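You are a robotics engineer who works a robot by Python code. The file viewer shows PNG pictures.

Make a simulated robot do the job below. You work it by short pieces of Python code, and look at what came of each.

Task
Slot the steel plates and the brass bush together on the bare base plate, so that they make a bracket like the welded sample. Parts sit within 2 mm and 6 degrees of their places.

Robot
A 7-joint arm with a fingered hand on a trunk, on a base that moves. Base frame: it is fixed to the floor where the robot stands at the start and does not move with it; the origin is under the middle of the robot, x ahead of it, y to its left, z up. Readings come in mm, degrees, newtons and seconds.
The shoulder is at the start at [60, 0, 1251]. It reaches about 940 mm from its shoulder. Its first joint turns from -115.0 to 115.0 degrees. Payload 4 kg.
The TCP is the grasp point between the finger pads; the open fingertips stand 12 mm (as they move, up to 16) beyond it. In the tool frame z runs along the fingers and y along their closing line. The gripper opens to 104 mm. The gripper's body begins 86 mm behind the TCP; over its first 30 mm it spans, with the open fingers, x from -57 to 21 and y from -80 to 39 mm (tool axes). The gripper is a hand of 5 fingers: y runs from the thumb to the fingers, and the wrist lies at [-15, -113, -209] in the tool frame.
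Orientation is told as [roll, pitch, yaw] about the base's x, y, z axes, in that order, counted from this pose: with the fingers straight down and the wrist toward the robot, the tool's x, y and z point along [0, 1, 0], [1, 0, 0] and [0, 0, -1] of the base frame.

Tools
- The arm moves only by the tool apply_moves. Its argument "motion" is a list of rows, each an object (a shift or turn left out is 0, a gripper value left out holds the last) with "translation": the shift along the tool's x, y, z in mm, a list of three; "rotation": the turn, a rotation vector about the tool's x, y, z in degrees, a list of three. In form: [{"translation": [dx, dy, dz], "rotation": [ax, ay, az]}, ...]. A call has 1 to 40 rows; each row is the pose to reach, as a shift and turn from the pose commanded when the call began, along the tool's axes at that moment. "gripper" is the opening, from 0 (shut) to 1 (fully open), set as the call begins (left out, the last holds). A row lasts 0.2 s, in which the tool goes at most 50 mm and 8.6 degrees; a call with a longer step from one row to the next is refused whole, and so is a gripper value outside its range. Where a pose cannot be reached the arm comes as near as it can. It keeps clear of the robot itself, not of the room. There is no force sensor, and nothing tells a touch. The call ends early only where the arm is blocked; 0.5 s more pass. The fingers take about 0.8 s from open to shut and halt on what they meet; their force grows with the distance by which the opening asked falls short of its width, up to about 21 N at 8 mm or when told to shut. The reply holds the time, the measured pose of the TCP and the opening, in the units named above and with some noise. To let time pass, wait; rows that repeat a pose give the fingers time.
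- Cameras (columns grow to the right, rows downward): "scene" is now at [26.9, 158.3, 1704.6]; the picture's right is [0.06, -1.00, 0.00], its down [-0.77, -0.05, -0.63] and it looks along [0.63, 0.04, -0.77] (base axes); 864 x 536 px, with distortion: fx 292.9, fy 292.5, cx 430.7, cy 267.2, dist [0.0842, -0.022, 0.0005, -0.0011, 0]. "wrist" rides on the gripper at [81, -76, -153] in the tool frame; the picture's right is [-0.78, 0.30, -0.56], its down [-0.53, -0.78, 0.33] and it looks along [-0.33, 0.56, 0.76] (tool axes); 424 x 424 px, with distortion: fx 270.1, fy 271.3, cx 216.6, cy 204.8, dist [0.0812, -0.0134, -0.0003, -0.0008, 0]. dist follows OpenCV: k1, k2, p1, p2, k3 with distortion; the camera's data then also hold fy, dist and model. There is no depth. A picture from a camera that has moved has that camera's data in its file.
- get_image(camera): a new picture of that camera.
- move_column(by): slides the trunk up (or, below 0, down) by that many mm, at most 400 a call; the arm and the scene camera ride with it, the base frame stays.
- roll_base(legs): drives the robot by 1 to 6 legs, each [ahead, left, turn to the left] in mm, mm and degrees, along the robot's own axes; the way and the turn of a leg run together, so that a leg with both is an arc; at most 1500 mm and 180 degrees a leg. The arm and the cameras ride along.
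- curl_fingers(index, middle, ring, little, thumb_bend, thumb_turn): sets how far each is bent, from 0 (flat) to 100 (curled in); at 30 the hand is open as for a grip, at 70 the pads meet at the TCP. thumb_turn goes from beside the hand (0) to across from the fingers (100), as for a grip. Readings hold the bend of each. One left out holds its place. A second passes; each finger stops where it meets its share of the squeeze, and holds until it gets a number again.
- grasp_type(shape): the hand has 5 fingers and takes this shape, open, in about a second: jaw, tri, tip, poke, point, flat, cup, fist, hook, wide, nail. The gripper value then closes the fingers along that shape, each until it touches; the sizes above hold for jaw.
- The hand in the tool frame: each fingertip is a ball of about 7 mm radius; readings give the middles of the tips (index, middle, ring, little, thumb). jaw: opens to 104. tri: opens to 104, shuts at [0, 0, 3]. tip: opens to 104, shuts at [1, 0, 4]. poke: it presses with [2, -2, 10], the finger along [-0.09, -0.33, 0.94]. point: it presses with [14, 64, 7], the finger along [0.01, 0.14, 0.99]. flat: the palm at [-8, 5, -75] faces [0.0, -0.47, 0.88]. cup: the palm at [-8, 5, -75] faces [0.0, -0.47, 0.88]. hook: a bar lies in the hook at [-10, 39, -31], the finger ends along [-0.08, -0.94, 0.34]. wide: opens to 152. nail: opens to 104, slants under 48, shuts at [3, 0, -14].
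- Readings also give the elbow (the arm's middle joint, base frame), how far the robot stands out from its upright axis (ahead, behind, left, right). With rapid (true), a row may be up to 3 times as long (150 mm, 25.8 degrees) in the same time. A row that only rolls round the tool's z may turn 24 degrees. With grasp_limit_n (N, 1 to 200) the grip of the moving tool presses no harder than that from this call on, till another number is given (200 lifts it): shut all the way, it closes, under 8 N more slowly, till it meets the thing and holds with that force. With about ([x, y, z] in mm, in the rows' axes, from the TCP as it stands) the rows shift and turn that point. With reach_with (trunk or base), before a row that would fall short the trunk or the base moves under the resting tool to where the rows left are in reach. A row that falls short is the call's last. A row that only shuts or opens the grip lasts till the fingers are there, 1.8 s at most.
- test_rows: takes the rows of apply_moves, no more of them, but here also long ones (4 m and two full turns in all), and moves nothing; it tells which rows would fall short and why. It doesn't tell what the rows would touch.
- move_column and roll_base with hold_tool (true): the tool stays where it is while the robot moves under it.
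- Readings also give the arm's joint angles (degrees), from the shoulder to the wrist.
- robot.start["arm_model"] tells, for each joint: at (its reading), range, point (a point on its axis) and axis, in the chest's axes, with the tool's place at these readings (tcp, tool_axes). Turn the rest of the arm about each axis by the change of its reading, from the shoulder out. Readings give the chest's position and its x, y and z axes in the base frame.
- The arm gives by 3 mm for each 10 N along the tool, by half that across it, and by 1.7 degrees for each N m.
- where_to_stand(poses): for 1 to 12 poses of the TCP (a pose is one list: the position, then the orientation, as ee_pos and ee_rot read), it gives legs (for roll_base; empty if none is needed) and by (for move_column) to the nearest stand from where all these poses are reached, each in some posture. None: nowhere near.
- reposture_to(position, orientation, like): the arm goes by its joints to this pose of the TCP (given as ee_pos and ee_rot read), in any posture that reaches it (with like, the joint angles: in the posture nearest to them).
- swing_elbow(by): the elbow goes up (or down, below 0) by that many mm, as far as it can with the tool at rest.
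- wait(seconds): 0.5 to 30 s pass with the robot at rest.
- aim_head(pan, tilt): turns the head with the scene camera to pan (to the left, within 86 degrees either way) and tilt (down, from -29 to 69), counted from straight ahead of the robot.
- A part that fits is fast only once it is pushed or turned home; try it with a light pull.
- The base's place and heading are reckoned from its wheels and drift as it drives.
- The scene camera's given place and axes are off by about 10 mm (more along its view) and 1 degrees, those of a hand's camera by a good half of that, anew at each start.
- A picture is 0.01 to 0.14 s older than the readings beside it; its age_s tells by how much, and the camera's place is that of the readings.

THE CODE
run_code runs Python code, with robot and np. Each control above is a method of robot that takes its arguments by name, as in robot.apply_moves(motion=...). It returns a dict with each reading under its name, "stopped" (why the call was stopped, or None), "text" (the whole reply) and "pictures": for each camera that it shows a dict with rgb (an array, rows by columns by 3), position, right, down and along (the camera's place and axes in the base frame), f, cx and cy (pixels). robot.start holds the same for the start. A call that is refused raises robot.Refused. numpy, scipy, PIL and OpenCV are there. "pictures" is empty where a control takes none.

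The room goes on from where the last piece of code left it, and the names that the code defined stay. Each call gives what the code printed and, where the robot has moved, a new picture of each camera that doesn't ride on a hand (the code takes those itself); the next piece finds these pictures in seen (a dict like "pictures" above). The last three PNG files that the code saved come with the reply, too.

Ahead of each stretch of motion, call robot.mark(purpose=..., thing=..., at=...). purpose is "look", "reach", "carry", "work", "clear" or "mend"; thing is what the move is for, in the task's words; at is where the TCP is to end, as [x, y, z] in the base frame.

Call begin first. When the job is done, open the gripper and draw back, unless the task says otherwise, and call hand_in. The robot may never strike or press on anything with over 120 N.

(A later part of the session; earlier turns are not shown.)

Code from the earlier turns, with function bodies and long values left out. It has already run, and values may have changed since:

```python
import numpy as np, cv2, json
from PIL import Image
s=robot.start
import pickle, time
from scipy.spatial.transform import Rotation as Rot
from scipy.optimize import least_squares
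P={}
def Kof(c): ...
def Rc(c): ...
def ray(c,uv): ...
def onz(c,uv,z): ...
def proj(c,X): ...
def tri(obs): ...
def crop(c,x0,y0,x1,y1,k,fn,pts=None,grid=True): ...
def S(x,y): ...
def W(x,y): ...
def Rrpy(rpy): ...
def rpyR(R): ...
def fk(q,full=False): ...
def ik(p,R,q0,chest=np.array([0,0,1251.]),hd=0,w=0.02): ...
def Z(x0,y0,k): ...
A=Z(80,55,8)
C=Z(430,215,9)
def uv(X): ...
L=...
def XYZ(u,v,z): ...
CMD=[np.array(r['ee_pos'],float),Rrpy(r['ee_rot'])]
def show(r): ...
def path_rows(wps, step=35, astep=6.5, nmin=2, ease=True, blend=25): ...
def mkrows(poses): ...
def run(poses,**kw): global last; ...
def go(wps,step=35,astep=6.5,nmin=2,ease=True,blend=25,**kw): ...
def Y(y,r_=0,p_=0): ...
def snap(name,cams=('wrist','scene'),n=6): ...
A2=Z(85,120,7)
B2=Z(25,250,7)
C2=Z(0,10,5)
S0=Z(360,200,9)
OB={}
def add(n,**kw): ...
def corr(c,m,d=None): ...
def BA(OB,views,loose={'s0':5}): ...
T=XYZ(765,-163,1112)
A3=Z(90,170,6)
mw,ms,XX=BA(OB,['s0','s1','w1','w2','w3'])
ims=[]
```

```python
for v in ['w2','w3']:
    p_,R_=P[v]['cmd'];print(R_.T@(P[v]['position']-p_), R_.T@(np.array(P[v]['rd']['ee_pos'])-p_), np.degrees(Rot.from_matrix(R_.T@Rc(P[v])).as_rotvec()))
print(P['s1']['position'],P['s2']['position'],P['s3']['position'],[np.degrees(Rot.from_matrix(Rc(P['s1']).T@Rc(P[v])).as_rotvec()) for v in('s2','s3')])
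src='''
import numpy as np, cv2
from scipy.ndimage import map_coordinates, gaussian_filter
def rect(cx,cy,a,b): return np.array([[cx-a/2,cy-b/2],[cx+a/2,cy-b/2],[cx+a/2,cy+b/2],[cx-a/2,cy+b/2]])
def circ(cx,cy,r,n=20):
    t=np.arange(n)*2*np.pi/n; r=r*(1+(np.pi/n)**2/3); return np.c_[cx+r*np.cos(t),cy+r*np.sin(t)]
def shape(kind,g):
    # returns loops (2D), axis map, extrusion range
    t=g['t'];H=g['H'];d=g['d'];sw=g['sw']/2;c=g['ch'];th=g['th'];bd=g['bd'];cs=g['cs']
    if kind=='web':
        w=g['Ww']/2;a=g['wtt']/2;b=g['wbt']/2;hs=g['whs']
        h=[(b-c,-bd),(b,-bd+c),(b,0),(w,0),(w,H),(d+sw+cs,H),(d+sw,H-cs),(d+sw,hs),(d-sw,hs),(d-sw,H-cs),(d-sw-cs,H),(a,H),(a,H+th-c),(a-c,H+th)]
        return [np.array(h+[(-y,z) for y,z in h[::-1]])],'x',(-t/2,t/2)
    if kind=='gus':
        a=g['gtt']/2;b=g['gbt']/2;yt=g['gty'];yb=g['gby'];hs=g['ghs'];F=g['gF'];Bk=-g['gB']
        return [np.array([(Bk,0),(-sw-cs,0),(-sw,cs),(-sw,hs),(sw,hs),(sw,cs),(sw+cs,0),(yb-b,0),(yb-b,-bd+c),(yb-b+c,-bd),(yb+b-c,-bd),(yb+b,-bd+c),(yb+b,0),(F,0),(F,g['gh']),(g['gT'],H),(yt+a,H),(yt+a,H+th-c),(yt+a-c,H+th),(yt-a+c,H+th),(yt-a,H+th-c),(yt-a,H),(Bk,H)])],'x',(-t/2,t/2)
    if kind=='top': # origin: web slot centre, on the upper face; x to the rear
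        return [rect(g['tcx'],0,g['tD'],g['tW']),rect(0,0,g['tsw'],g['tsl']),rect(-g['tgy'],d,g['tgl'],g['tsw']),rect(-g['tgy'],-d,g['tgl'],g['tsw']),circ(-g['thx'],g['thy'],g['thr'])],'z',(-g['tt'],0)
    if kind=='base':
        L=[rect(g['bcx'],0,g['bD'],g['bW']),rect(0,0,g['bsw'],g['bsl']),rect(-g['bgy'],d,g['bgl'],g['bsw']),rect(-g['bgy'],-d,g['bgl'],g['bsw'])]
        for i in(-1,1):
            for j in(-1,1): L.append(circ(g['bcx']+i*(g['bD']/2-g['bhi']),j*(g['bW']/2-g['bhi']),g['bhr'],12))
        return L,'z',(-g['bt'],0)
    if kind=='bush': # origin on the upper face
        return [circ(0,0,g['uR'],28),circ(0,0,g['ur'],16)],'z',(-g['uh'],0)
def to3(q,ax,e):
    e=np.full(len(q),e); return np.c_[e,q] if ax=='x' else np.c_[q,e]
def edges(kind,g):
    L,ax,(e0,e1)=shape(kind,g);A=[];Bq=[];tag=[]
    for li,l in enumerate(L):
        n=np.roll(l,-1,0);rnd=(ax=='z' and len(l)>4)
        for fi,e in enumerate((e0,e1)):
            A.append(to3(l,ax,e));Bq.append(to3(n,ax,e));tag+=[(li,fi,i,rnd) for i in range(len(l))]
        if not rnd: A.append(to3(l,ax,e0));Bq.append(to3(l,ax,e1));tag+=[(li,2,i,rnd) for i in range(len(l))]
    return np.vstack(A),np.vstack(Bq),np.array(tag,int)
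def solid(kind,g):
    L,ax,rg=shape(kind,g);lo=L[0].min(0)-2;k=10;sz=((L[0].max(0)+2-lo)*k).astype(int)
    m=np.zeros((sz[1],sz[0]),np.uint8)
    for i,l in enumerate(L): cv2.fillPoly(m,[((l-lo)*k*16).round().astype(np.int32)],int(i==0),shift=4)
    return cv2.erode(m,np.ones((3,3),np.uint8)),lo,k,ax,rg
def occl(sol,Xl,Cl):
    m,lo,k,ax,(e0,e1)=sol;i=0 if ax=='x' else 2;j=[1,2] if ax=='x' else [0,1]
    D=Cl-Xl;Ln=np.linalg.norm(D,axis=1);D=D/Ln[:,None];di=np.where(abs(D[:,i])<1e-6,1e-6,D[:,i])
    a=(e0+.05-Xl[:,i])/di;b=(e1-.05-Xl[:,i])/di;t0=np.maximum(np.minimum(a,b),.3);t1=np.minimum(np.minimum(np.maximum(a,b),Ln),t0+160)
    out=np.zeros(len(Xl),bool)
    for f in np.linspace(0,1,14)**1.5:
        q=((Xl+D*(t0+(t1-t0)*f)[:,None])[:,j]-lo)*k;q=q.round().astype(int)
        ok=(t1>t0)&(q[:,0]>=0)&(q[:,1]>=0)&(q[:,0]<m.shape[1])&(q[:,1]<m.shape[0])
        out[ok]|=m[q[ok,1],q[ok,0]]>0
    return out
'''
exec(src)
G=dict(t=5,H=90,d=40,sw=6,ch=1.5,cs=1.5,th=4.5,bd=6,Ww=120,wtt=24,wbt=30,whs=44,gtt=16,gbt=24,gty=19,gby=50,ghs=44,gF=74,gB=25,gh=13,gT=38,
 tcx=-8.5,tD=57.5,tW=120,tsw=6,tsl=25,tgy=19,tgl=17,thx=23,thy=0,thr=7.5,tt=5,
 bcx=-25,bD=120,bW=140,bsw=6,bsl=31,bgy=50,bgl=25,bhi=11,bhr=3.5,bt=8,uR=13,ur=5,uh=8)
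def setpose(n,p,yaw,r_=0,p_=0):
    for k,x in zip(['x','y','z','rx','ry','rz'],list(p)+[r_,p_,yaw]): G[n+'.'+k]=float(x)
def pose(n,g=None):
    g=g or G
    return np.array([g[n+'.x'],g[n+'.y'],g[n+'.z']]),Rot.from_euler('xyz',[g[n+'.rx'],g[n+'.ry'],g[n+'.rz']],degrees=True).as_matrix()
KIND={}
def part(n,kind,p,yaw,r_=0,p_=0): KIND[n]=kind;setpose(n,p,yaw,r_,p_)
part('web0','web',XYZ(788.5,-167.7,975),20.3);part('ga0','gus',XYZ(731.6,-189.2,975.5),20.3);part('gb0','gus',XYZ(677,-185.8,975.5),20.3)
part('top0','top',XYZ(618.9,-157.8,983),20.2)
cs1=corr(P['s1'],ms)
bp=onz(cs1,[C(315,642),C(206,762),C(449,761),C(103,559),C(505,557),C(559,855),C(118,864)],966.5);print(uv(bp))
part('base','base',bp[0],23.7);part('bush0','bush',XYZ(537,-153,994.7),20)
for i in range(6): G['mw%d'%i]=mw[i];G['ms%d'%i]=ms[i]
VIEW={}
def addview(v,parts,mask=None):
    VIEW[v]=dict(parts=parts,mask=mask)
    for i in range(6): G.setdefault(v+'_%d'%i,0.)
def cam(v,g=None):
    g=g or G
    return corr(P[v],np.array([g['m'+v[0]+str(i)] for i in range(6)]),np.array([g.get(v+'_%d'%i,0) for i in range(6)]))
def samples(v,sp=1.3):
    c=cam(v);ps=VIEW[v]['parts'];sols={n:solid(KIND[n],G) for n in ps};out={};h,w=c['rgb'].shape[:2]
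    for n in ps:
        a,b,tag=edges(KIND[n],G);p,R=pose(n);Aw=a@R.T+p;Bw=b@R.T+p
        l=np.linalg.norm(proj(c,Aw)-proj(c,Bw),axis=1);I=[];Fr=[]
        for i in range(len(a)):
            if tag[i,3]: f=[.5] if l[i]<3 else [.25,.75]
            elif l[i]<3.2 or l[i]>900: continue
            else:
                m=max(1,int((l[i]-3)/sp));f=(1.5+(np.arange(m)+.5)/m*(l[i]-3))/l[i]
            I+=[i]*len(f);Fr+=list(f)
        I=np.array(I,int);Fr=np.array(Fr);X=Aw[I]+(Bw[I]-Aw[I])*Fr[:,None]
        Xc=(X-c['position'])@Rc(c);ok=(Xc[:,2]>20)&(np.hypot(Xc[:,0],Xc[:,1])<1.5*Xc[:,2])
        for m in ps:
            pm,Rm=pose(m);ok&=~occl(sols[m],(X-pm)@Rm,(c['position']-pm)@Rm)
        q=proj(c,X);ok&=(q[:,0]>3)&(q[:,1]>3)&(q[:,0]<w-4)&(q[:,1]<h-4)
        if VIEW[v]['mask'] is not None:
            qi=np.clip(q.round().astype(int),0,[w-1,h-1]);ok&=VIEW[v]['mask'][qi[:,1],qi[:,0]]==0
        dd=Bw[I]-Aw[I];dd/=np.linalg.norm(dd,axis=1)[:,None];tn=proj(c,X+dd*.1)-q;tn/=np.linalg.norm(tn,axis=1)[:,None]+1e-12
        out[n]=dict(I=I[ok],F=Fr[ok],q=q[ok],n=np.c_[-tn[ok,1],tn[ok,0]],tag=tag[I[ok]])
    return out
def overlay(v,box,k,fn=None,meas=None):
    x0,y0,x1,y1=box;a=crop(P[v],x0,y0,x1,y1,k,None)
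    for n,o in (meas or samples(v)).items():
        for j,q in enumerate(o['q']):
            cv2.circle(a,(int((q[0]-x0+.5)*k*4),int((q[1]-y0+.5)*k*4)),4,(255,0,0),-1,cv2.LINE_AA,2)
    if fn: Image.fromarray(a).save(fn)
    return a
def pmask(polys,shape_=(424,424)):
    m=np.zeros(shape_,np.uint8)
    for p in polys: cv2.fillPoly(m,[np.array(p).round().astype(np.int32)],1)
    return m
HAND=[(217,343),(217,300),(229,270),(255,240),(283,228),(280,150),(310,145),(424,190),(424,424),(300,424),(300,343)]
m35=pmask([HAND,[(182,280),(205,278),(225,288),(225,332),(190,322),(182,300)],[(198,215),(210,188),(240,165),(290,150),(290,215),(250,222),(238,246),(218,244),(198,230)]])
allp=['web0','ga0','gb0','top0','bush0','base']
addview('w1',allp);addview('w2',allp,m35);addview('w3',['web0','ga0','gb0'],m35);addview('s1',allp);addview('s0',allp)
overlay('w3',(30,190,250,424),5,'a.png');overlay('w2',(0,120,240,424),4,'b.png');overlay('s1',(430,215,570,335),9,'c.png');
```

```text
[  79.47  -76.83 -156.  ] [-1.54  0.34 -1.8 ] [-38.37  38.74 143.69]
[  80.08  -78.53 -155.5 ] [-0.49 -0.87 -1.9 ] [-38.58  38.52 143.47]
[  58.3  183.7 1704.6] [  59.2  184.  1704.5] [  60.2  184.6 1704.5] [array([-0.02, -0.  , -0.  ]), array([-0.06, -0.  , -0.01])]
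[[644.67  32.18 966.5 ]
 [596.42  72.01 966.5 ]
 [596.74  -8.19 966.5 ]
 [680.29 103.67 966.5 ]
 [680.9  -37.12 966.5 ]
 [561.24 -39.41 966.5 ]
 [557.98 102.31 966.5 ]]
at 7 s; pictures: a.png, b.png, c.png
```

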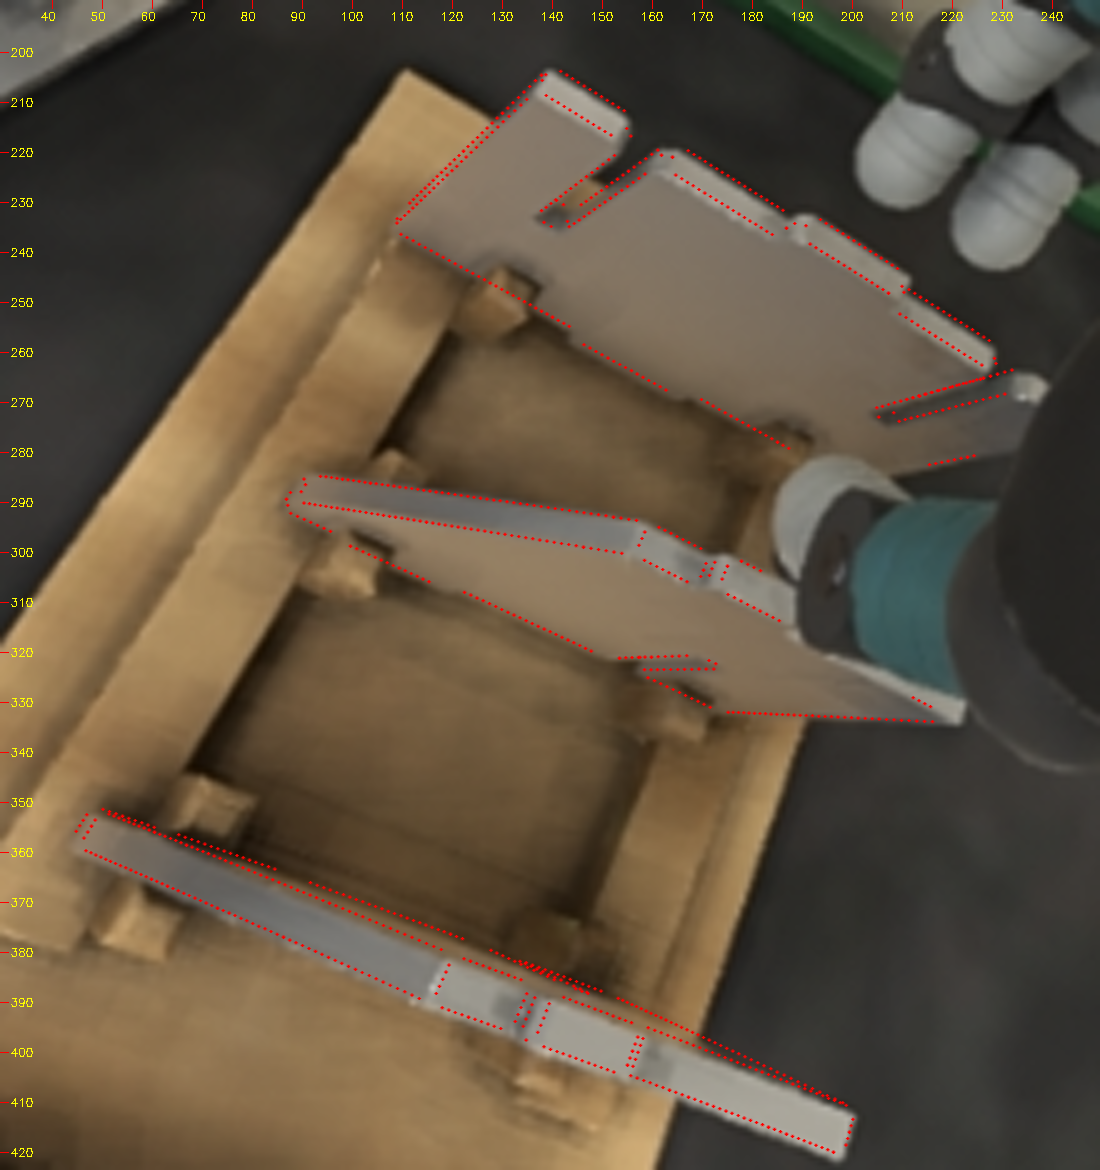

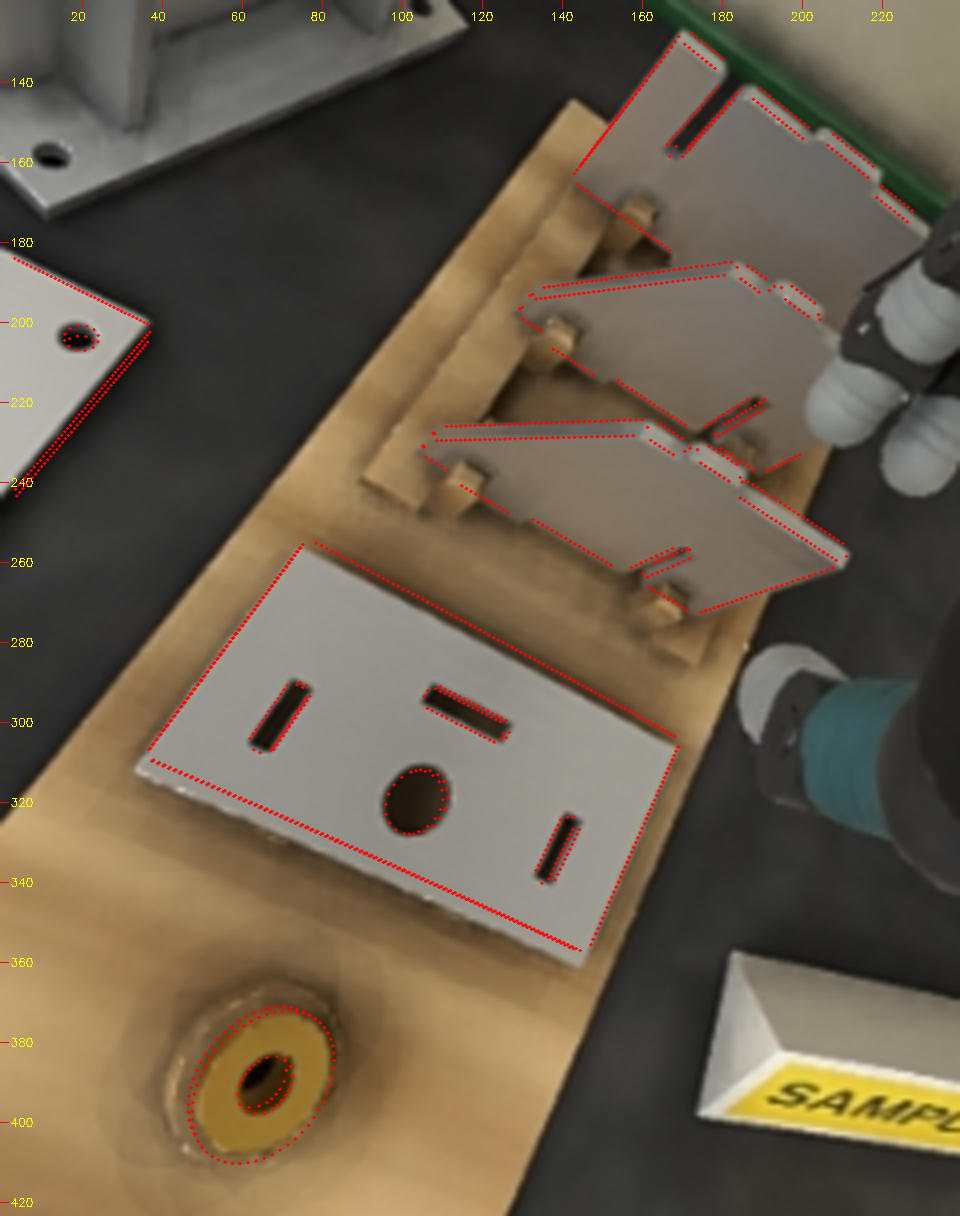

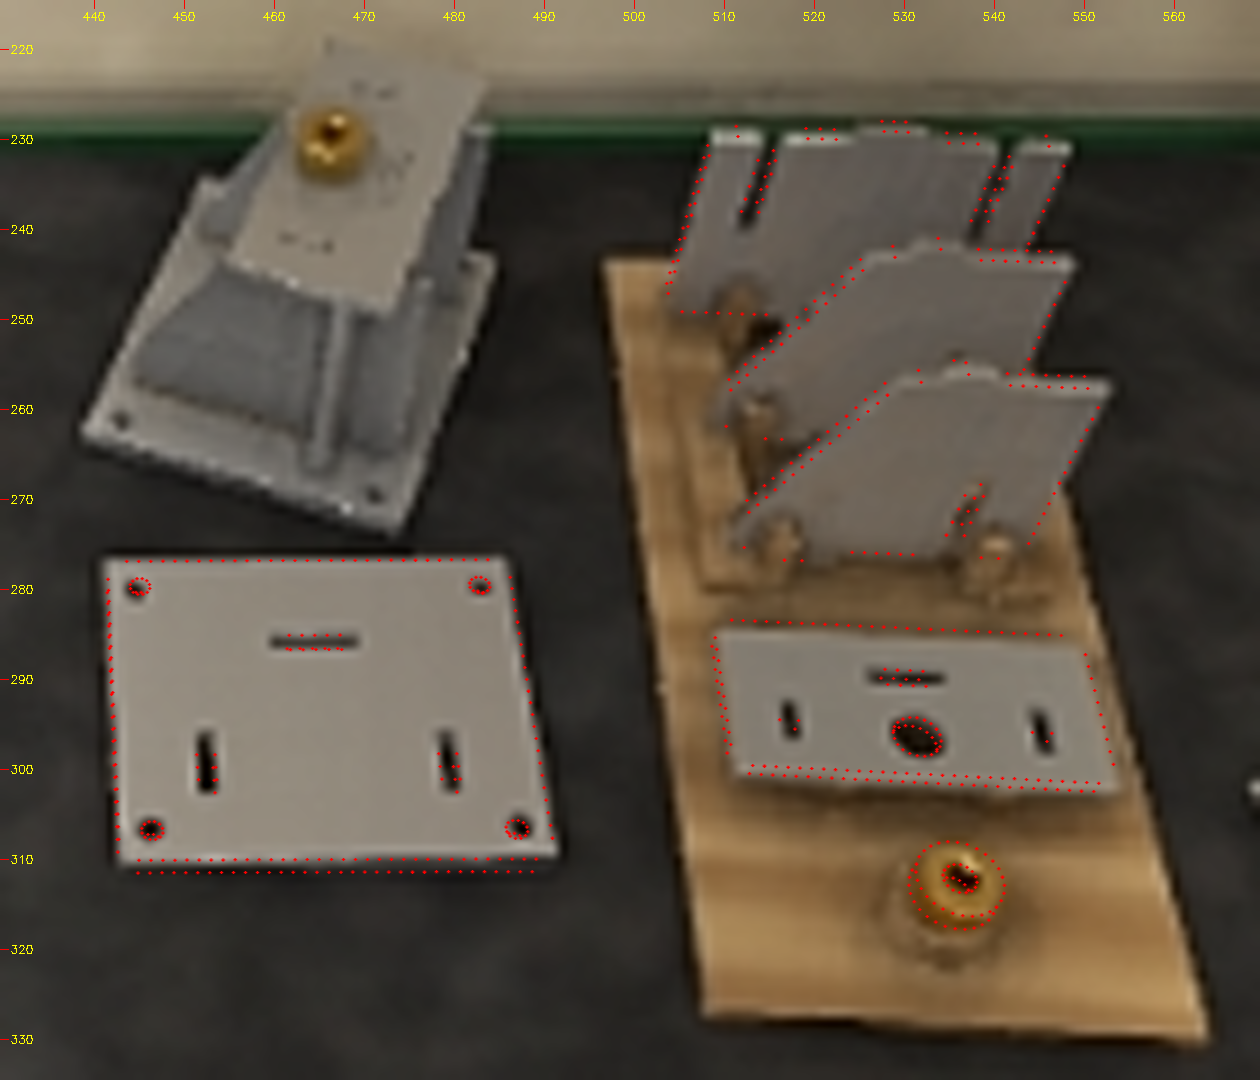

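```python
def measure(v,rng=2.0,thr=3.0,sep=2.2):
    S_=samples(v);im=P[v]['rgbf'];ts=np.arange(-rng-1.5,rng+1.51,.25)
    if 'spl' not in P[v]:
        from scipy.ndimage import spline_filter
        P[v]['spl']=[spline_filter(im[...,k].astype(float)) for k in range(3)]
    allq=np.vstack([o['q'] for o in S_.values()]);alln=np.vstack([o['n'] for o in S_.values()]);out={}
    for n,o in S_.items():
        q,nn=o['q'],o['n']
        if len(q)==0: continue
        tn=np.c_[nn[:,1],-nn[:,0]];prof=0
        for a in(-.6,0,.6):
            xy=q[:,None]+ts[None,:,None]*nn[:,None]+a*tn[:,None]
            prof=prof+np.stack([map_coordinates(P[v]['spl'][k],[xy[...,1],xy[...,0]],prefilter=False,mode='nearest') for k in range(3)],-1)/3
        g=np.linalg.norm(prof[:,4:]-prof[:,:-4],axis=2)/np.sqrt(3);tg=ts[2:-2]
        pk=np.zeros_like(g,bool);pk[:,1:-1]=(g[:,1:-1]>=g[:,:-2])&(g[:,1:-1]>g[:,2:]);pk&=abs(tg)<=rng
        sc=np.where(pk,g*np.exp(-.5*(tg/(rng*.7))**2),0);j=np.clip(sc.argmax(1),1,len(tg)-2);i=np.arange(len(q));ok=(sc.max(1)>0)&(g[i,j]>thr)
        den=g[i,j-1]-2*g[i,j]+g[i,j+1];off=tg[j]+.25*.5*(g[i,j-1]-g[i,j+1])/np.where(den==0,-1,den)
        dq=allq[None]-q[:,None];dn=(dq*nn[:,None]).sum(2);dt=(dq*tn[:,None]).sum(2)
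        near=((abs(dt)<1.0)&(abs(dn)<sep)&(abs(dn)>.35)&(abs(alln@nn.T).T>.8)).any(1)
        w=np.minimum(1,g[i,j]/12)*np.where(near,.0,1)*np.where(g[i,j]<.45*g.max(1),.3,1);ok&=w>0
        out[n]=dict(I=o['I'][ok],F=o['F'][ok],q=(q+off[:,None]*nn)[ok],n=nn[ok],w=w[ok],tag=o['tag'][ok])
    return out
PTS=[]  # (view, fn(g)->X, pixel, sigma)
def fit(views,free,priors=None,rngs=(2.5,1.5,1.2),extra=None,verbose=True,sig=.6):
    # free: dict name->prior sigma (prior mean: priors or the present value)
    names=list(free);mu=np.array([(priors or {}).get(k,G[k]) for k in names]);sg=np.array([free[k] for k in names],float)
    for rg in rngs:
        M={v:measure(v,rg) for v in views}
        def f(x,det=False):
            g=dict(G);g.update(zip(names,x));res=[];E={};D={}
            for v in views:
                c=cam(v,g);Xs=[];
                for n,o in M[v].items():
                    k=KIND[n]
                    if k not in E: E[k]=edges(k,g)
                    a,b,_=E[k];p,R=pose(n,g);Xs.append((a[o['I']]+(b[o['I']]-a[o['I']])*o['F'][:,None])@R.T+p)
                q=projf(c,np.vstack(Xs));cat=lambda key:np.concatenate([o[key] for o in M[v].values()])
                e=((q-cat('q'))*cat('n')).sum(1);D[v]=e
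                res.append(np.sign(e)*np.sqrt(np.log1p((e/.35)**2))*.35*cat('w')/sig)
            if det: return D
            res.append((x-mu)/sg)
            if extra: res.append(np.array(extra(g)).ravel())
            return np.concatenate(res)
        o=least_squares(f,np.array([G[k] for k in names]),x_scale=np.minimum(sg,1),diff_step=None,max_nfev=15,method='trf')
        G.update(zip(names,o.x))
    sd=np.sqrt(np.diag(np.linalg.inv(o.jac.T@o.jac)));D=f(o.x,True)
    if verbose:
        print({v:(len(e),round(float(np.median(abs(e))),2)) for v,e in D.items()})
        if verbose>1: print(', '.join('%s=%.2f(%.2f)'%(k,G[k],e) for k,e in zip(names,sd)))
    global SD;SD=dict(zip(names,sd))
    return M
def projf(c,X):
    X=(X-c['position'])@np.array([c['right'],c['down'],c['along']]).T;x=X[:,0]/X[:,2];y=X[:,1]/X[:,2];r2=x*x+y*y;k1,k2,p1,p2,k3=c['dist'];f=1+k1*r2+k2*r2*r2
    return np.c_[c['f']*(x*f+2*p1*x*y+p2*(r2+2*x*x))+c['cx'],c['fy']*(y*f+p1*(r2+2*y*y)+2*p2*x*y)+c['cy']]
def fp(n,t=5,tilt=2,yaw=3,z=None): 
    d={n+'.x':t,n+'.y':t,n+'.z':z or t,n+'.rz':yaw}
    if tilt: d.update({n+'.rx':tilt,n+'.ry':tilt})
    return d
def fv(v,t=.3,a=.05): return {v+'_%d'%i:(t if i<3 else a) for i in range(6)}
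def pp(n):
    p,R=pose(n);print(n,'uvz',uv(p),'rpy',np.array([G[n+'.rx'],G[n+'.ry'],G[n+'.rz']]),'sd',np.array([SD.get(n+'.'+k,0) for k in['x','y','z','rx','ry','rz']]))
# nominal mount of the wrist camera
RM=Rot.from_matrix([Rrpy(P[v]['rd']['ee_rot']).T@Rc(P[v]) for v in('w2','w3')]+[Rrpy([0,0,.1]).T@Rc(P['w0']),Rrpy([0,.1,20.1]).T@Rc(P['w1'])]).mean().as_matrix();PM=np.array([81,-76.2,-153.])
def tcp(v):
    R=Rc(P[v])@RM.T;return P[v]['position']-R@PM,R
def tips(g):
    c=cam('w3',g);p,R=tcp('w3');ft=np.array(P['w3']['rd']['fingertips'])[[0,1]]
    return ((projf(c,p+ft@R.T)-np.array([[210.3,221.7],[229.2,233.8]]))/1.0).ravel()
G['tcx']=-10.5;G['t']=5
SH={k:2 for k in['t','H','d','sw','Ww','wtt','wbt','whs','gtt','gbt','gty','gby','ghs','gF','gB','gh','gT','tcx','tD','tW','tsw','tsl','tgy','tgl','thx','thy','thr','bcx','bD','bW','bsl','bgy','bgl','bhi','bhr','uR','ur','th','bd']}
MW={'mw%d'%i:(5 if i<3 else .6) for i in range(6)};MS={'ms%d'%i:(9 if i<3 else 1) for i in range(6)}
def zero(d): return {k:0 for k in d}
fr={**SH,**MW,**MS,**fv('w1'),**fv('w2'),**fv('w3'),**fv('s1'),**fv('s0',3,.4)}
pri=zero([k for k in fr if k not in SH])
for n in['web0','ga0','gb0']: fr.update(fp(n,10))
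for n in['top0','base','bush0']: fr.update(fp(n,10,0))
t0=time.time();M=fit(['w1','w2','w3','s1','s0'],fr,pri,extra=tips,verbose=2);print(time.time()-t0)
for n in allp: pp(n)
overlay('w3',(30,190,250,424),5,'a.png');overlay('w2',(0,120,240,424),4,'b.png');
```

```text
Traceback (most recent call last):
  File "code14", line 78, in <module>
    t0=time.time();M=fit(['w1','w2','w3','s1','s0'],fr,pri,extra=tips,verbose=2);print(time.time()-t0)
                     ~~~^^^^^^^^^^^^^^^^^^^^^^^^^^^^^^^^^^^^^^^^^^^^^^^^^^^^^^^^
  File "code14", line 29, in fit
    M={v:measure(v,rg) for v in views}
         ~~~~~~~^^^^^^
  File "code14", line 3, in measure
    S_=samples(v);im=P[v]['rgbf'];ts=np.arange(-rng-1.5,rng+1.51,.25)
                     ~~~~^^^^^^^^
KeyError: 'rgbf'
at 7 s; pictures: none, as the robot has not moved
```

```python
P['s0']=dict(P['s0']);P['s0']['rgbf']=P['s0']['rgb'].astype(np.float32)
t0=time.time();M=fit(['w1','w2','w3','s1','s0'],fr,pri,extra=tips,verbose=2);print(time.time()-t0)
for n in allp: pp(n)
overlay('w3',(30,190,250,424),5,'a.png');overlay('w2',(0,120,240,424),4,'b.png');
```

```text
{'w1': (577, 0.09), 'w2': (1028, 0.1), 'w3': (764, 0.12), 's1': (233, 0.11), 's0': (196, 0.09)}
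t=4.96(0.04), H=89.51(0.36), d=39.82(0.11), sw=5.68(0.13), Ww=119.87(0.34), wtt=24.09(1.08), wbt=30.00(2.00), whs=44.33(0.66), gtt=16.73(1.79), gbt=24.44(1.82), gty=20.47(0.93), gby=50.87(1.10), ghs=44.62(0.82), gF=75.11(0.30), gB=25.14(0.21), gh=15.55(0.65), gT=38.88(0.31), tcx=-11.78(0.18), tD=57.99(0.18), tW=119.67(0.28), tsw=5.30(0.21), tsl=24.47(0.70), tgy=18.74(0.40), tgl=16.63(0.71), thx=22.73(0.26), thy=-0.07(0.19), thr=8.25(0.14), bcx=-24.97(1.96), bD=121.00(1.56), bW=139.38(0.68), bsl=31.00(2.00), bgy=50.00(2.00), bgl=25.00(2.00), bhi=11.87(0.26), bhr=3.77(0.17), uR=11.85(0.11), ur=5.06(0.15), th=5.95(0.15), bd=7.17(0.39), mw0=3.89(1.00), mw1=1.67(0.85), mw2=-0.24(2.91), mw3=0.30(0.14), mw4=-0.32(0.20), mw5=-0.14(0.20), ms0=1.83(4.75), ms1=0.86(5.44), ms2=3.76(3.89), ms3=-0.25(0.33), ms4=0.82(0.29), ms5=0.26(0.23), w1_0=-0.06(0.29), w1_1=0.03(0.29), w1_2=0.22(0.29), w1_3=0.01(0.05), w1_4=-0.01(0.05), w1_5=0.01(0.04), w2_0=0.13(0.24), w2_1=-0.05(0.24), w2_2=-0.40(0.25), w2_3=-0.00(0.04), w2_4=0.00(0.04), w2_5=-0.00(0.04), w3_0=-0.06(0.28), w3_1=0.01(0.28), w3_2=0.19(0.28), w3_3=-0.01(0.05), w3_4=0.00(0.05), w3_5=-0.01(0.04), s1_0=0.00(0.30), s1_1=-0.01(0.30), s1_2=-0.01(0.30), s1_3=-0.00(0.05), s1_4=-0.00(0.05), s1_5=-0.01(0.05), s0_0=0.15(2.35), s0_1=0.96(2.62), s0_2=0.14(2.26), s0_3=0.11(0.18), s0_4=-0.00(0.18), s0_5=0.23(0.15), web0.x=790.44(1.81), web0.y=158.55(0.88), web0.z=978.98(2.46), web0.rz=20.21(0.21), web0.rx=0.24(0.28), web0.ry=-0.39(0.23), ga0.x=747.62(1.80), ga0.y=116.30(0.91), ga0.z=978.17(2.42), ga0.rz=20.22(0.19), ga0.rx=0.16(0.32), ga0.ry=-0.24(0.19), gb0.x=696.05(1.81), gb0.y=97.21(0.95), gb0.z=978.15(2.38), gb0.rz=20.18(0.17), gb0.rx=0.07(0.30), gb0.ry=-0.17(0.16), top0.x=632.60(1.82), top0.y=100.56(1.01), top0.z=986.13(2.39), top0.rz=20.13(0.20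), base.x=580.41(2.61), base.y=283.93(1.51), base.z=971.51(2.51), base.rz=23.84(0.31), bush0.x=555.91(1.83), bush0.y=72.20(1.10), bush0.z=997.09(2.47), bush0.rz=19.89(2.82)
42.85216760635376
web0 uvz [ 788.11 -169.79  978.98] rpy [ 0.24 -0.39 20.21] sd [1.81 0.88 2.46 0.28 0.23 0.21]
ga0 uvz [ 731.98 -191.46  978.17] rpy [ 0.16 -0.24 20.22] sd [1.8  0.91 2.42 0.32 0.19 0.19]
gb0 uvz [ 677.08 -188.41  978.15] rpy [ 0.07 -0.17 20.18] sd [1.81 0.95 2.38 0.3  0.16 0.17]
top0 uvz [ 620.23 -160.03  986.13] rpy [ 0.    0.   20.13] sd [1.82 1.01 2.39 0.   0.   0.2 ]
bush0 uvz [ 538.6  -155.46  997.09] rpy [ 0.    0.   19.89] sd [1.83 1.1  2.47 0.   0.   2.82]
base uvz [645.49  28.94 971.51] rpy [ 0.    0.   23.84] sd [2.61 1.51 2.51 0.   0.   0.31]
at 7 s; pictures: a.png, b.png
```

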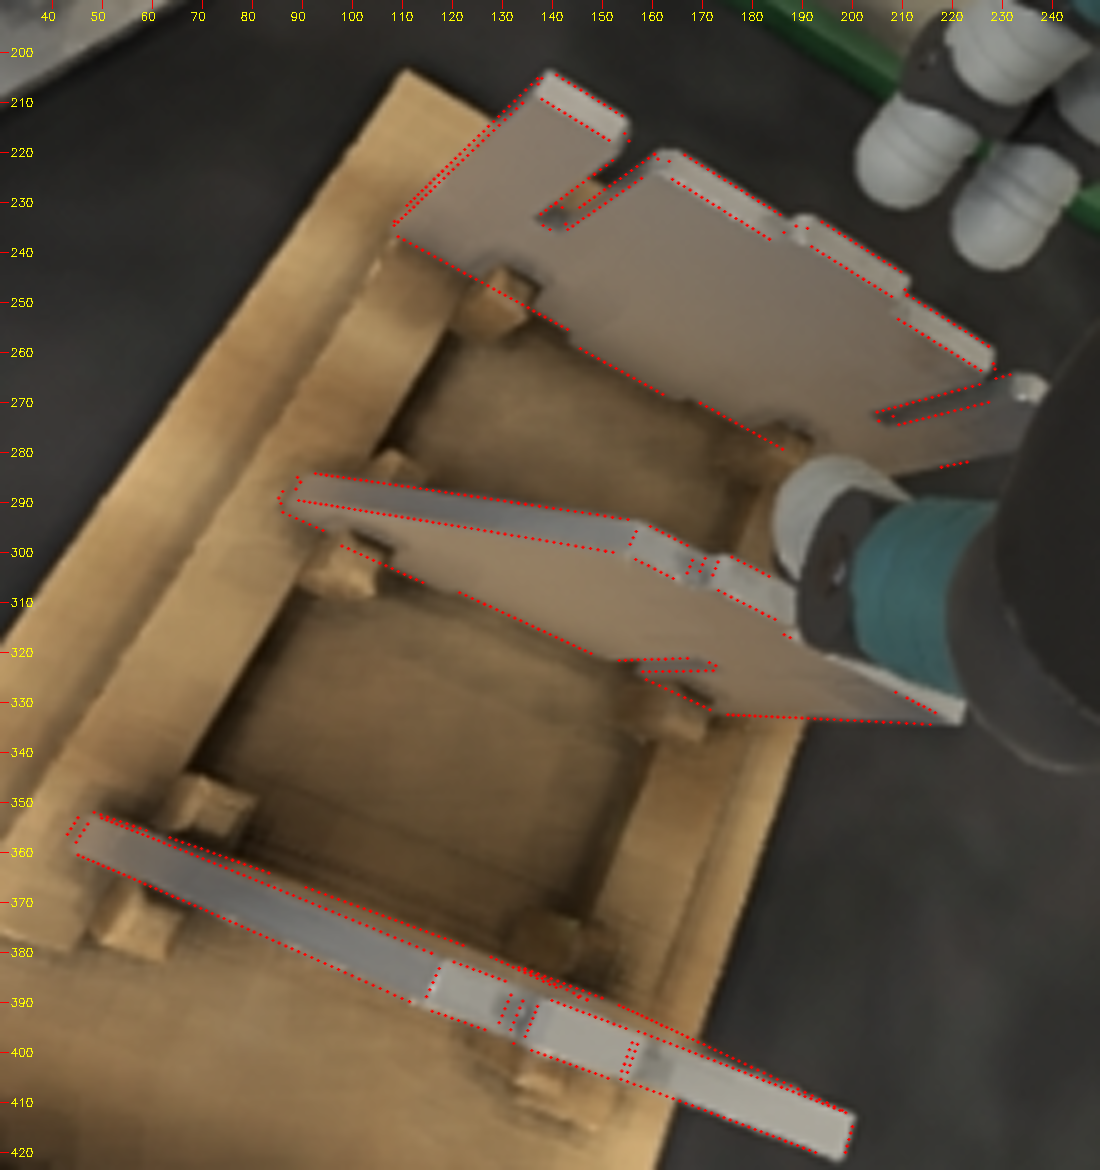

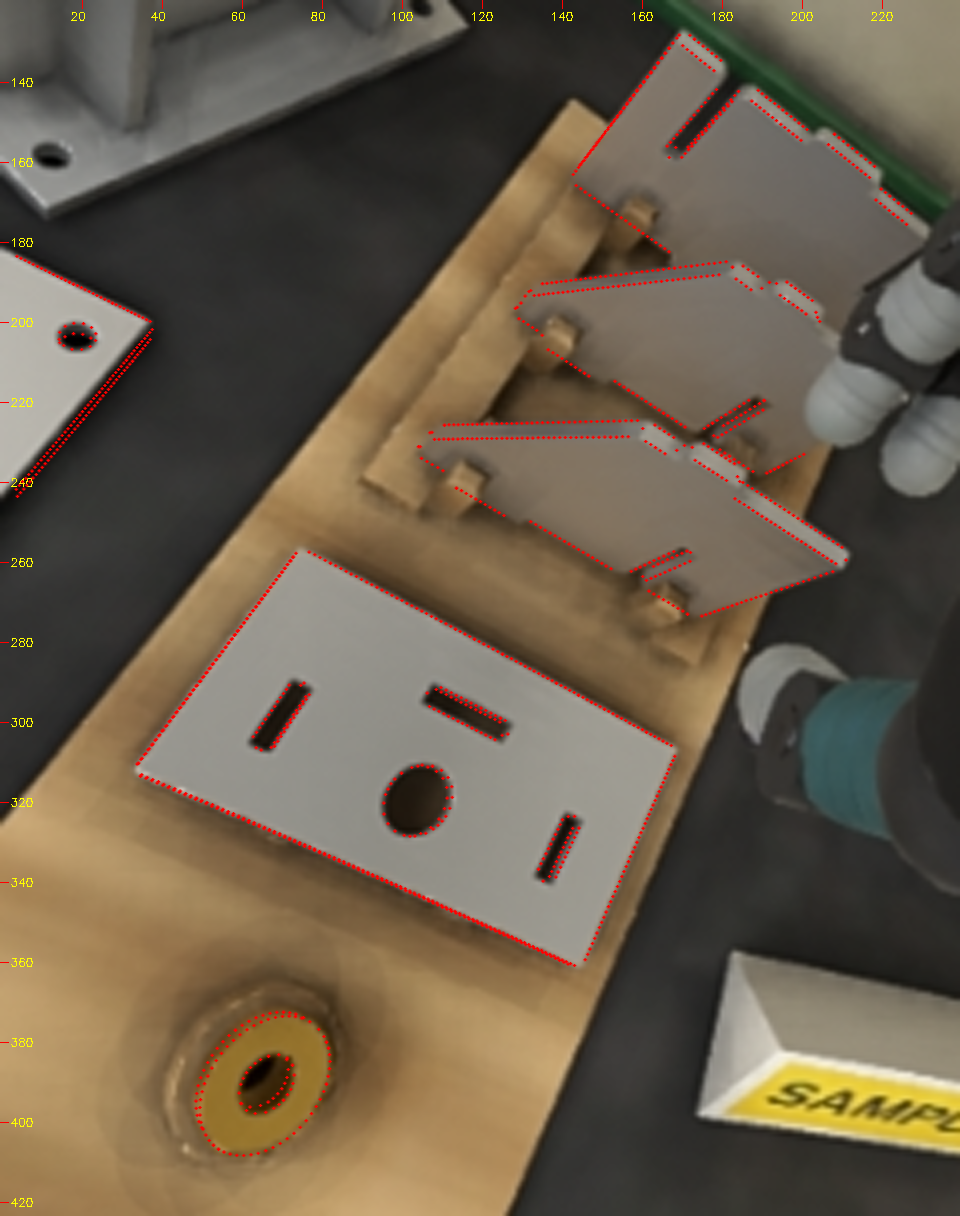

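```python
def off(v):
    p,R=tcp(v);pc,Rc_=P[v]['cmd'];return p-pc,np.degrees(Rot.from_matrix(R@Rc_.T).as_rotvec())
for v in('w2','w3'): print(uv(off(v)[0]),off(v)[1])
o_=off('w3')[0]
pw,Rw=pose('web0');T=pw+Rw@[0,0,72]-o_
robot.mark(purpose='reach',thing='steel web plate in the rack',at=T.tolist())
r=go([(T+[0,0,45],Y(20.2)),(T,Y(20.2))],step=22,blend=10,gripper=0.27)
snap('4',('wrist',))
addview('w4',['web0','ga0'],m35)
overlay('w4',(30,140,300,424),4,'a.png');print(uv(tcp('w4')[0]),r['fingertips'])
```

```text
[-0.3  -1.09  2.95] [ 0.18 -0.05  0.04]
[-2.16 -0.87  2.65] [-0.1  -0.03  0.16]
t 8.6 stop None uvz [ 788.68 -170.86 1048.8 ] rot [-0.1, -0.2, 20.4] w 25.4 | cmd [ 789.76 -169.19 1048.33] [ 0.   0.  20.2] q [14.7, 50.5, 1.0, 77.2, 26.6, 17.8, -37.5]
[ 789.99 -169.94 1049.2 ] [[8.7, 21.2, 4.2], [-9.2, 20.7, 4.0], [-25.3, -6.5, -55.4], [-37.5, -7.9, -62.9], [-0.4, -21.5, 3.4]]
at 9 s; pictures: scene, a.png
```

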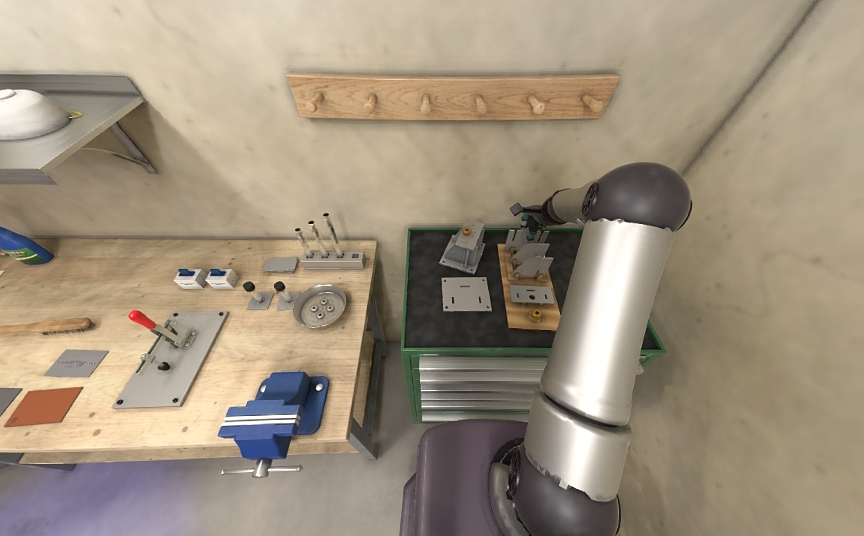

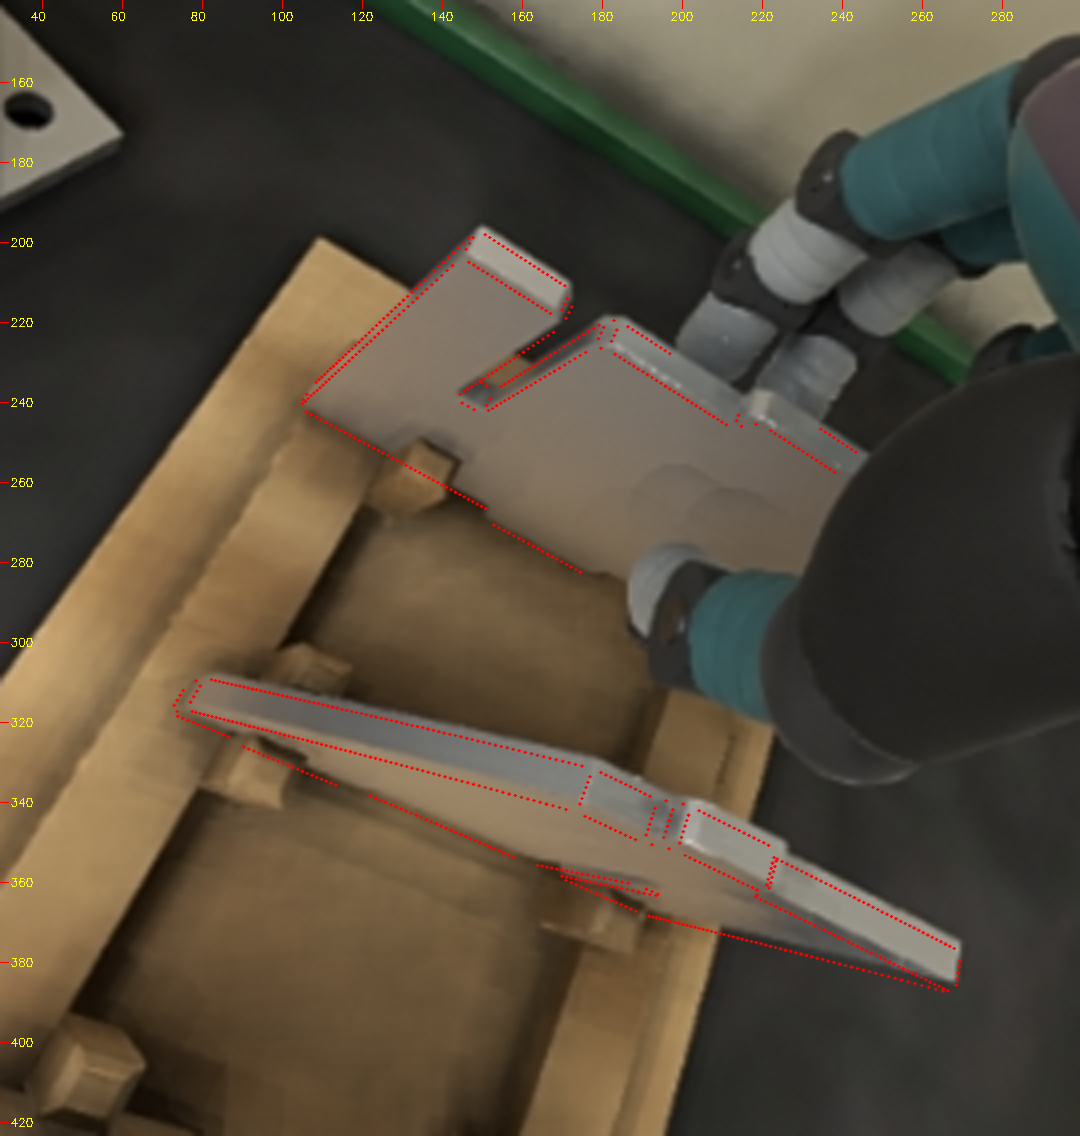

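```python
G.update(t=5,H=90,d=40,Ww=120,tW=120,tD=58,gF=75,gB=25,th=6,sw=5.7)
m27=pmask([HAND,[(184,274),(208,272),(228,282),(228,325),(190,315),(184,298)]])
addview('w4',['web0','ga0'],m27)
fr={**MW};pri=zero(MW)
for v in['w1','w2','w3','w4']: fr.update(fv(v,1.,.15));pri.update(zero(fv(v)))
fr.update({k:1 for k in['wtt','wbt','whs','gtt','gbt','gty','gby','ghs','gh','gT','bd','th','sw','H']})
for n in['web0','ga0','gb0']: fr.update(fp(n,10));pri.update({n+'.rx':0,n+'.ry':0});fr[n+'.rx']=.1;fr[n+'.ry']=.6
for n in['top0','bush0']: fr.update(fp(n,10,0))
VIEW['w1']['parts']=VIEW['w2']['parts']=allp[:5]
t0=time.time();M=fit(['w1','w2','w3','w4'],fr,pri,extra=tips,verbose=2,rngs=(3,1.3));print(time.time()-t0)
for n in allp: pp(n)
def tcpf(v):
    c=corr(P[v],np.zeros(6),np.array([G[v+'_%d'%i] for i in range(6)]));R=Rc(c)@RM.T;return c['position']-R@PM,R
for v in['w2','w3','w4']:
    p,R=tcpf(v);pc,Rc_=P[v]['cmd'];print(v,'fit-cmd',uv(p-pc),np.degrees(Rot.from_matrix(R@Rc_.T).as_rotvec()),'cam-cmd',uv(off(v)[0]),off(v)[1],'ee-cmd',uv(P[v]['rd']['ee_pos']-pc))
p,R=tcpf('w4');pw,Rw=pose('web0');print('web in tool',R.T@(pw+Rw@[0,0,68]-p))
overlay('w4',(90,180,260,300),7,'a.png');
```

```text
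{'w1': (534, 0.08), 'w2': (1011, 0.11), 'w3': (769, 0.12), 'w4': (710, 0.11)}
mw0=3.29(1.02), mw1=1.33(1.13), mw2=-0.67(3.23), mw3=0.15(0.21), mw4=-0.15(0.16), mw5=-0.27(0.23), w1_0=-0.09(0.79), w1_1=0.18(0.83), w1_2=0.86(0.73), w1_3=0.04(0.11), w1_4=0.01(0.11), w1_5=0.01(0.09), w2_0=0.57(0.61), w2_1=0.25(0.67), w2_2=-0.84(0.58), w2_3=-0.02(0.10), w2_4=0.02(0.10), w2_5=-0.01(0.09), w3_0=0.42(0.61), w3_1=0.23(0.65), w3_2=0.03(0.60), w3_3=-0.04(0.11), w3_4=0.04(0.09), w3_5=-0.01(0.09), w4_0=-0.87(0.63), w4_1=-0.76(0.68), w4_2=0.02(0.62), w4_3=0.02(0.11), w4_4=-0.06(0.10), w4_5=0.04(0.09), wtt=24.23(0.39), wbt=29.85(0.90), whs=44.59(0.46), gtt=16.88(0.90), gbt=24.50(0.93), gty=20.76(0.47), gby=51.00(0.69), ghs=44.76(0.66), gh=16.05(0.51), gT=39.15(0.17), bd=7.18(0.30), th=5.90(0.12), sw=5.82(0.09), H=89.62(0.32), web0.x=790.76(1.99), web0.y=157.72(0.85), web0.z=978.19(2.59), web0.rz=20.16(0.28), web0.rx=0.01(0.09), web0.ry=-0.19(0.22), ga0.x=747.76(1.99), ga0.y=115.38(0.87), ga0.z=977.89(2.58), ga0.rz=20.16(0.28), ga0.rx=0.00(0.09), ga0.ry=-0.10(0.20), gb0.x=696.03(1.99), gb0.y=96.42(0.93), gb0.z=978.04(2.57), gb0.rz=20.13(0.27), gb0.rx=-0.01(0.09), gb0.ry=-0.06(0.19), top0.x=632.74(1.99), top0.y=99.83(1.08), top0.z=985.57(2.58), top0.rz=20.10(0.27), bush0.x=555.95(2.00), bush0.y=71.60(1.31), bush0.z=996.32(2.68), bush0.rz=19.66(2.82)
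9.035563945770264
web0 uvz [ 788.07 -170.67  978.19] rpy [ 0.01 -0.19 20.16] sd [1.99 0.85 2.59 0.09 0.22 0.28]
ga0 uvz [ 731.75 -192.36  977.89] rpy [ 0.   -0.1  20.16] sd [1.99 0.87 2.58 0.09 0.2  0.28]
gb0 uvz [ 676.74 -189.12  978.04] rpy [-0.01 -0.06 20.13] sd [1.99 0.93 2.57 0.09 0.19 0.27]
top0 uvz [ 620.07 -160.76  985.57] rpy [ 0.   0.  20.1] sd [1.99 1.08 2.58 0.   0.   0.27]
bush0 uvz [ 538.39 -156.03  996.32] rpy [ 0.    0.   19.66] sd [2.   1.31 2.68 0.   0.   2.82]
base uvz [645.49  28.94 971.51] rpy [ 0.    0.   23.84] sd [0 0 0 0 0 0]
w2 fit-cmd [ 0.24 -1.13  2.1 ] [ 0.16 -0.04  0.03] cam-cmd [-0.3  -1.09  2.95] [ 0.18 -0.05  0.04] ee-cmd [ 0.3  -1.55  1.8 ]
w3 fit-cmd [-1.83 -0.91  2.65] [-0.15  0.    0.15] cam-cmd [-2.16 -0.87  2.65] [-0.1  -0.03  0.16] ee-cmd [-0.9  -0.44  1.9 ]
w4 fit-cmd [-0.65 -1.05  0.98] [-0.12 -0.22  0.18] cam-cmd [ 0.23 -0.74  0.87] [-0.14 -0.16  0.15] ee-cmd [-1.08 -1.66  0.47]
web in tool [-0.48 -1.26  3.12]
at 9 s; pictures: a.png
```

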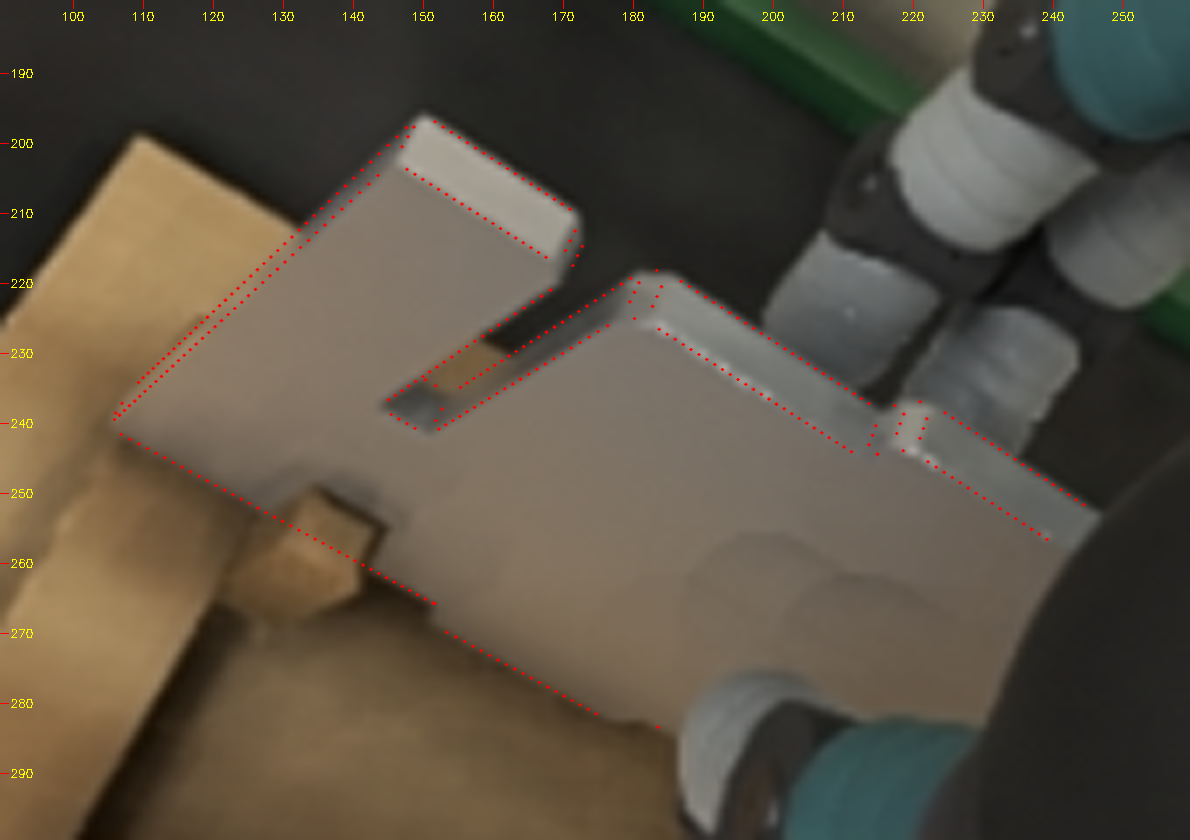

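```python
r=run([(CMD[0],CMD[1])],gripper=0);print(r['fingertips'],r['bend'])
snap('5',('wrist',))
KIND['web5']='web'
for k in['x','y','z','rx','ry','rz']: G['web5.'+k]=G['web0.'+k]
m0=pmask([HAND,[(188,255),(212,252),(232,268),(232,318),(194,305),(188,285)]])
addview('w5',['web5','ga0'],m0)
M=fit(['w5'],{**fv('w5',1,.15),**fp('web5',2,3,3)},rngs=(4,2,1.2))
pp('web0');pp('web5')
p,R=tcpf('w5');pw,Rw=pose('web5');print('web in tool',R.T@(pw+Rw@[0,0,68]-p),uv(p))
overlay('w5',(30,140,300,424),4,'a.png');
```

```text
t 10.5 stop None uvz [ 788.8  -170.58 1048.5 ] rot [-0.1, -0.2, 20.4] w 0.2 | cmd [ 789.76 -169.19 1048.33] [ 0.   0.  20.2] q [14.7, 50.5, 1.1, 77.3, 26.7, 17.7, -37.5]
[[4.9, 5.9, 4.4], [-10.0, 5.7, 3.4], [-24.7, -6.7, -60.4], [-35.9, -7.5, -66.0], [-0.5, -7.4, 3.1]] [70.0, 71.0, 98.0, 100.0, 70.0, 100.0]
{'w5': (685, 0.14)}
web0 uvz [ 788.07 -170.67  978.19] rpy [ 0.01 -0.19 20.16] sd [0 0 0 0 0 0]
web5 uvz [ 786.75 -170.25  983.98] rpy [ 0.82 -0.46 20.93] sd [0.24 0.36 0.67 0.27 0.11 0.19]
web in tool [-1.21 -3.26 -3.34] [ 789.5  -170.17 1048.64]
at 10 s; pictures: scene, a.png
```

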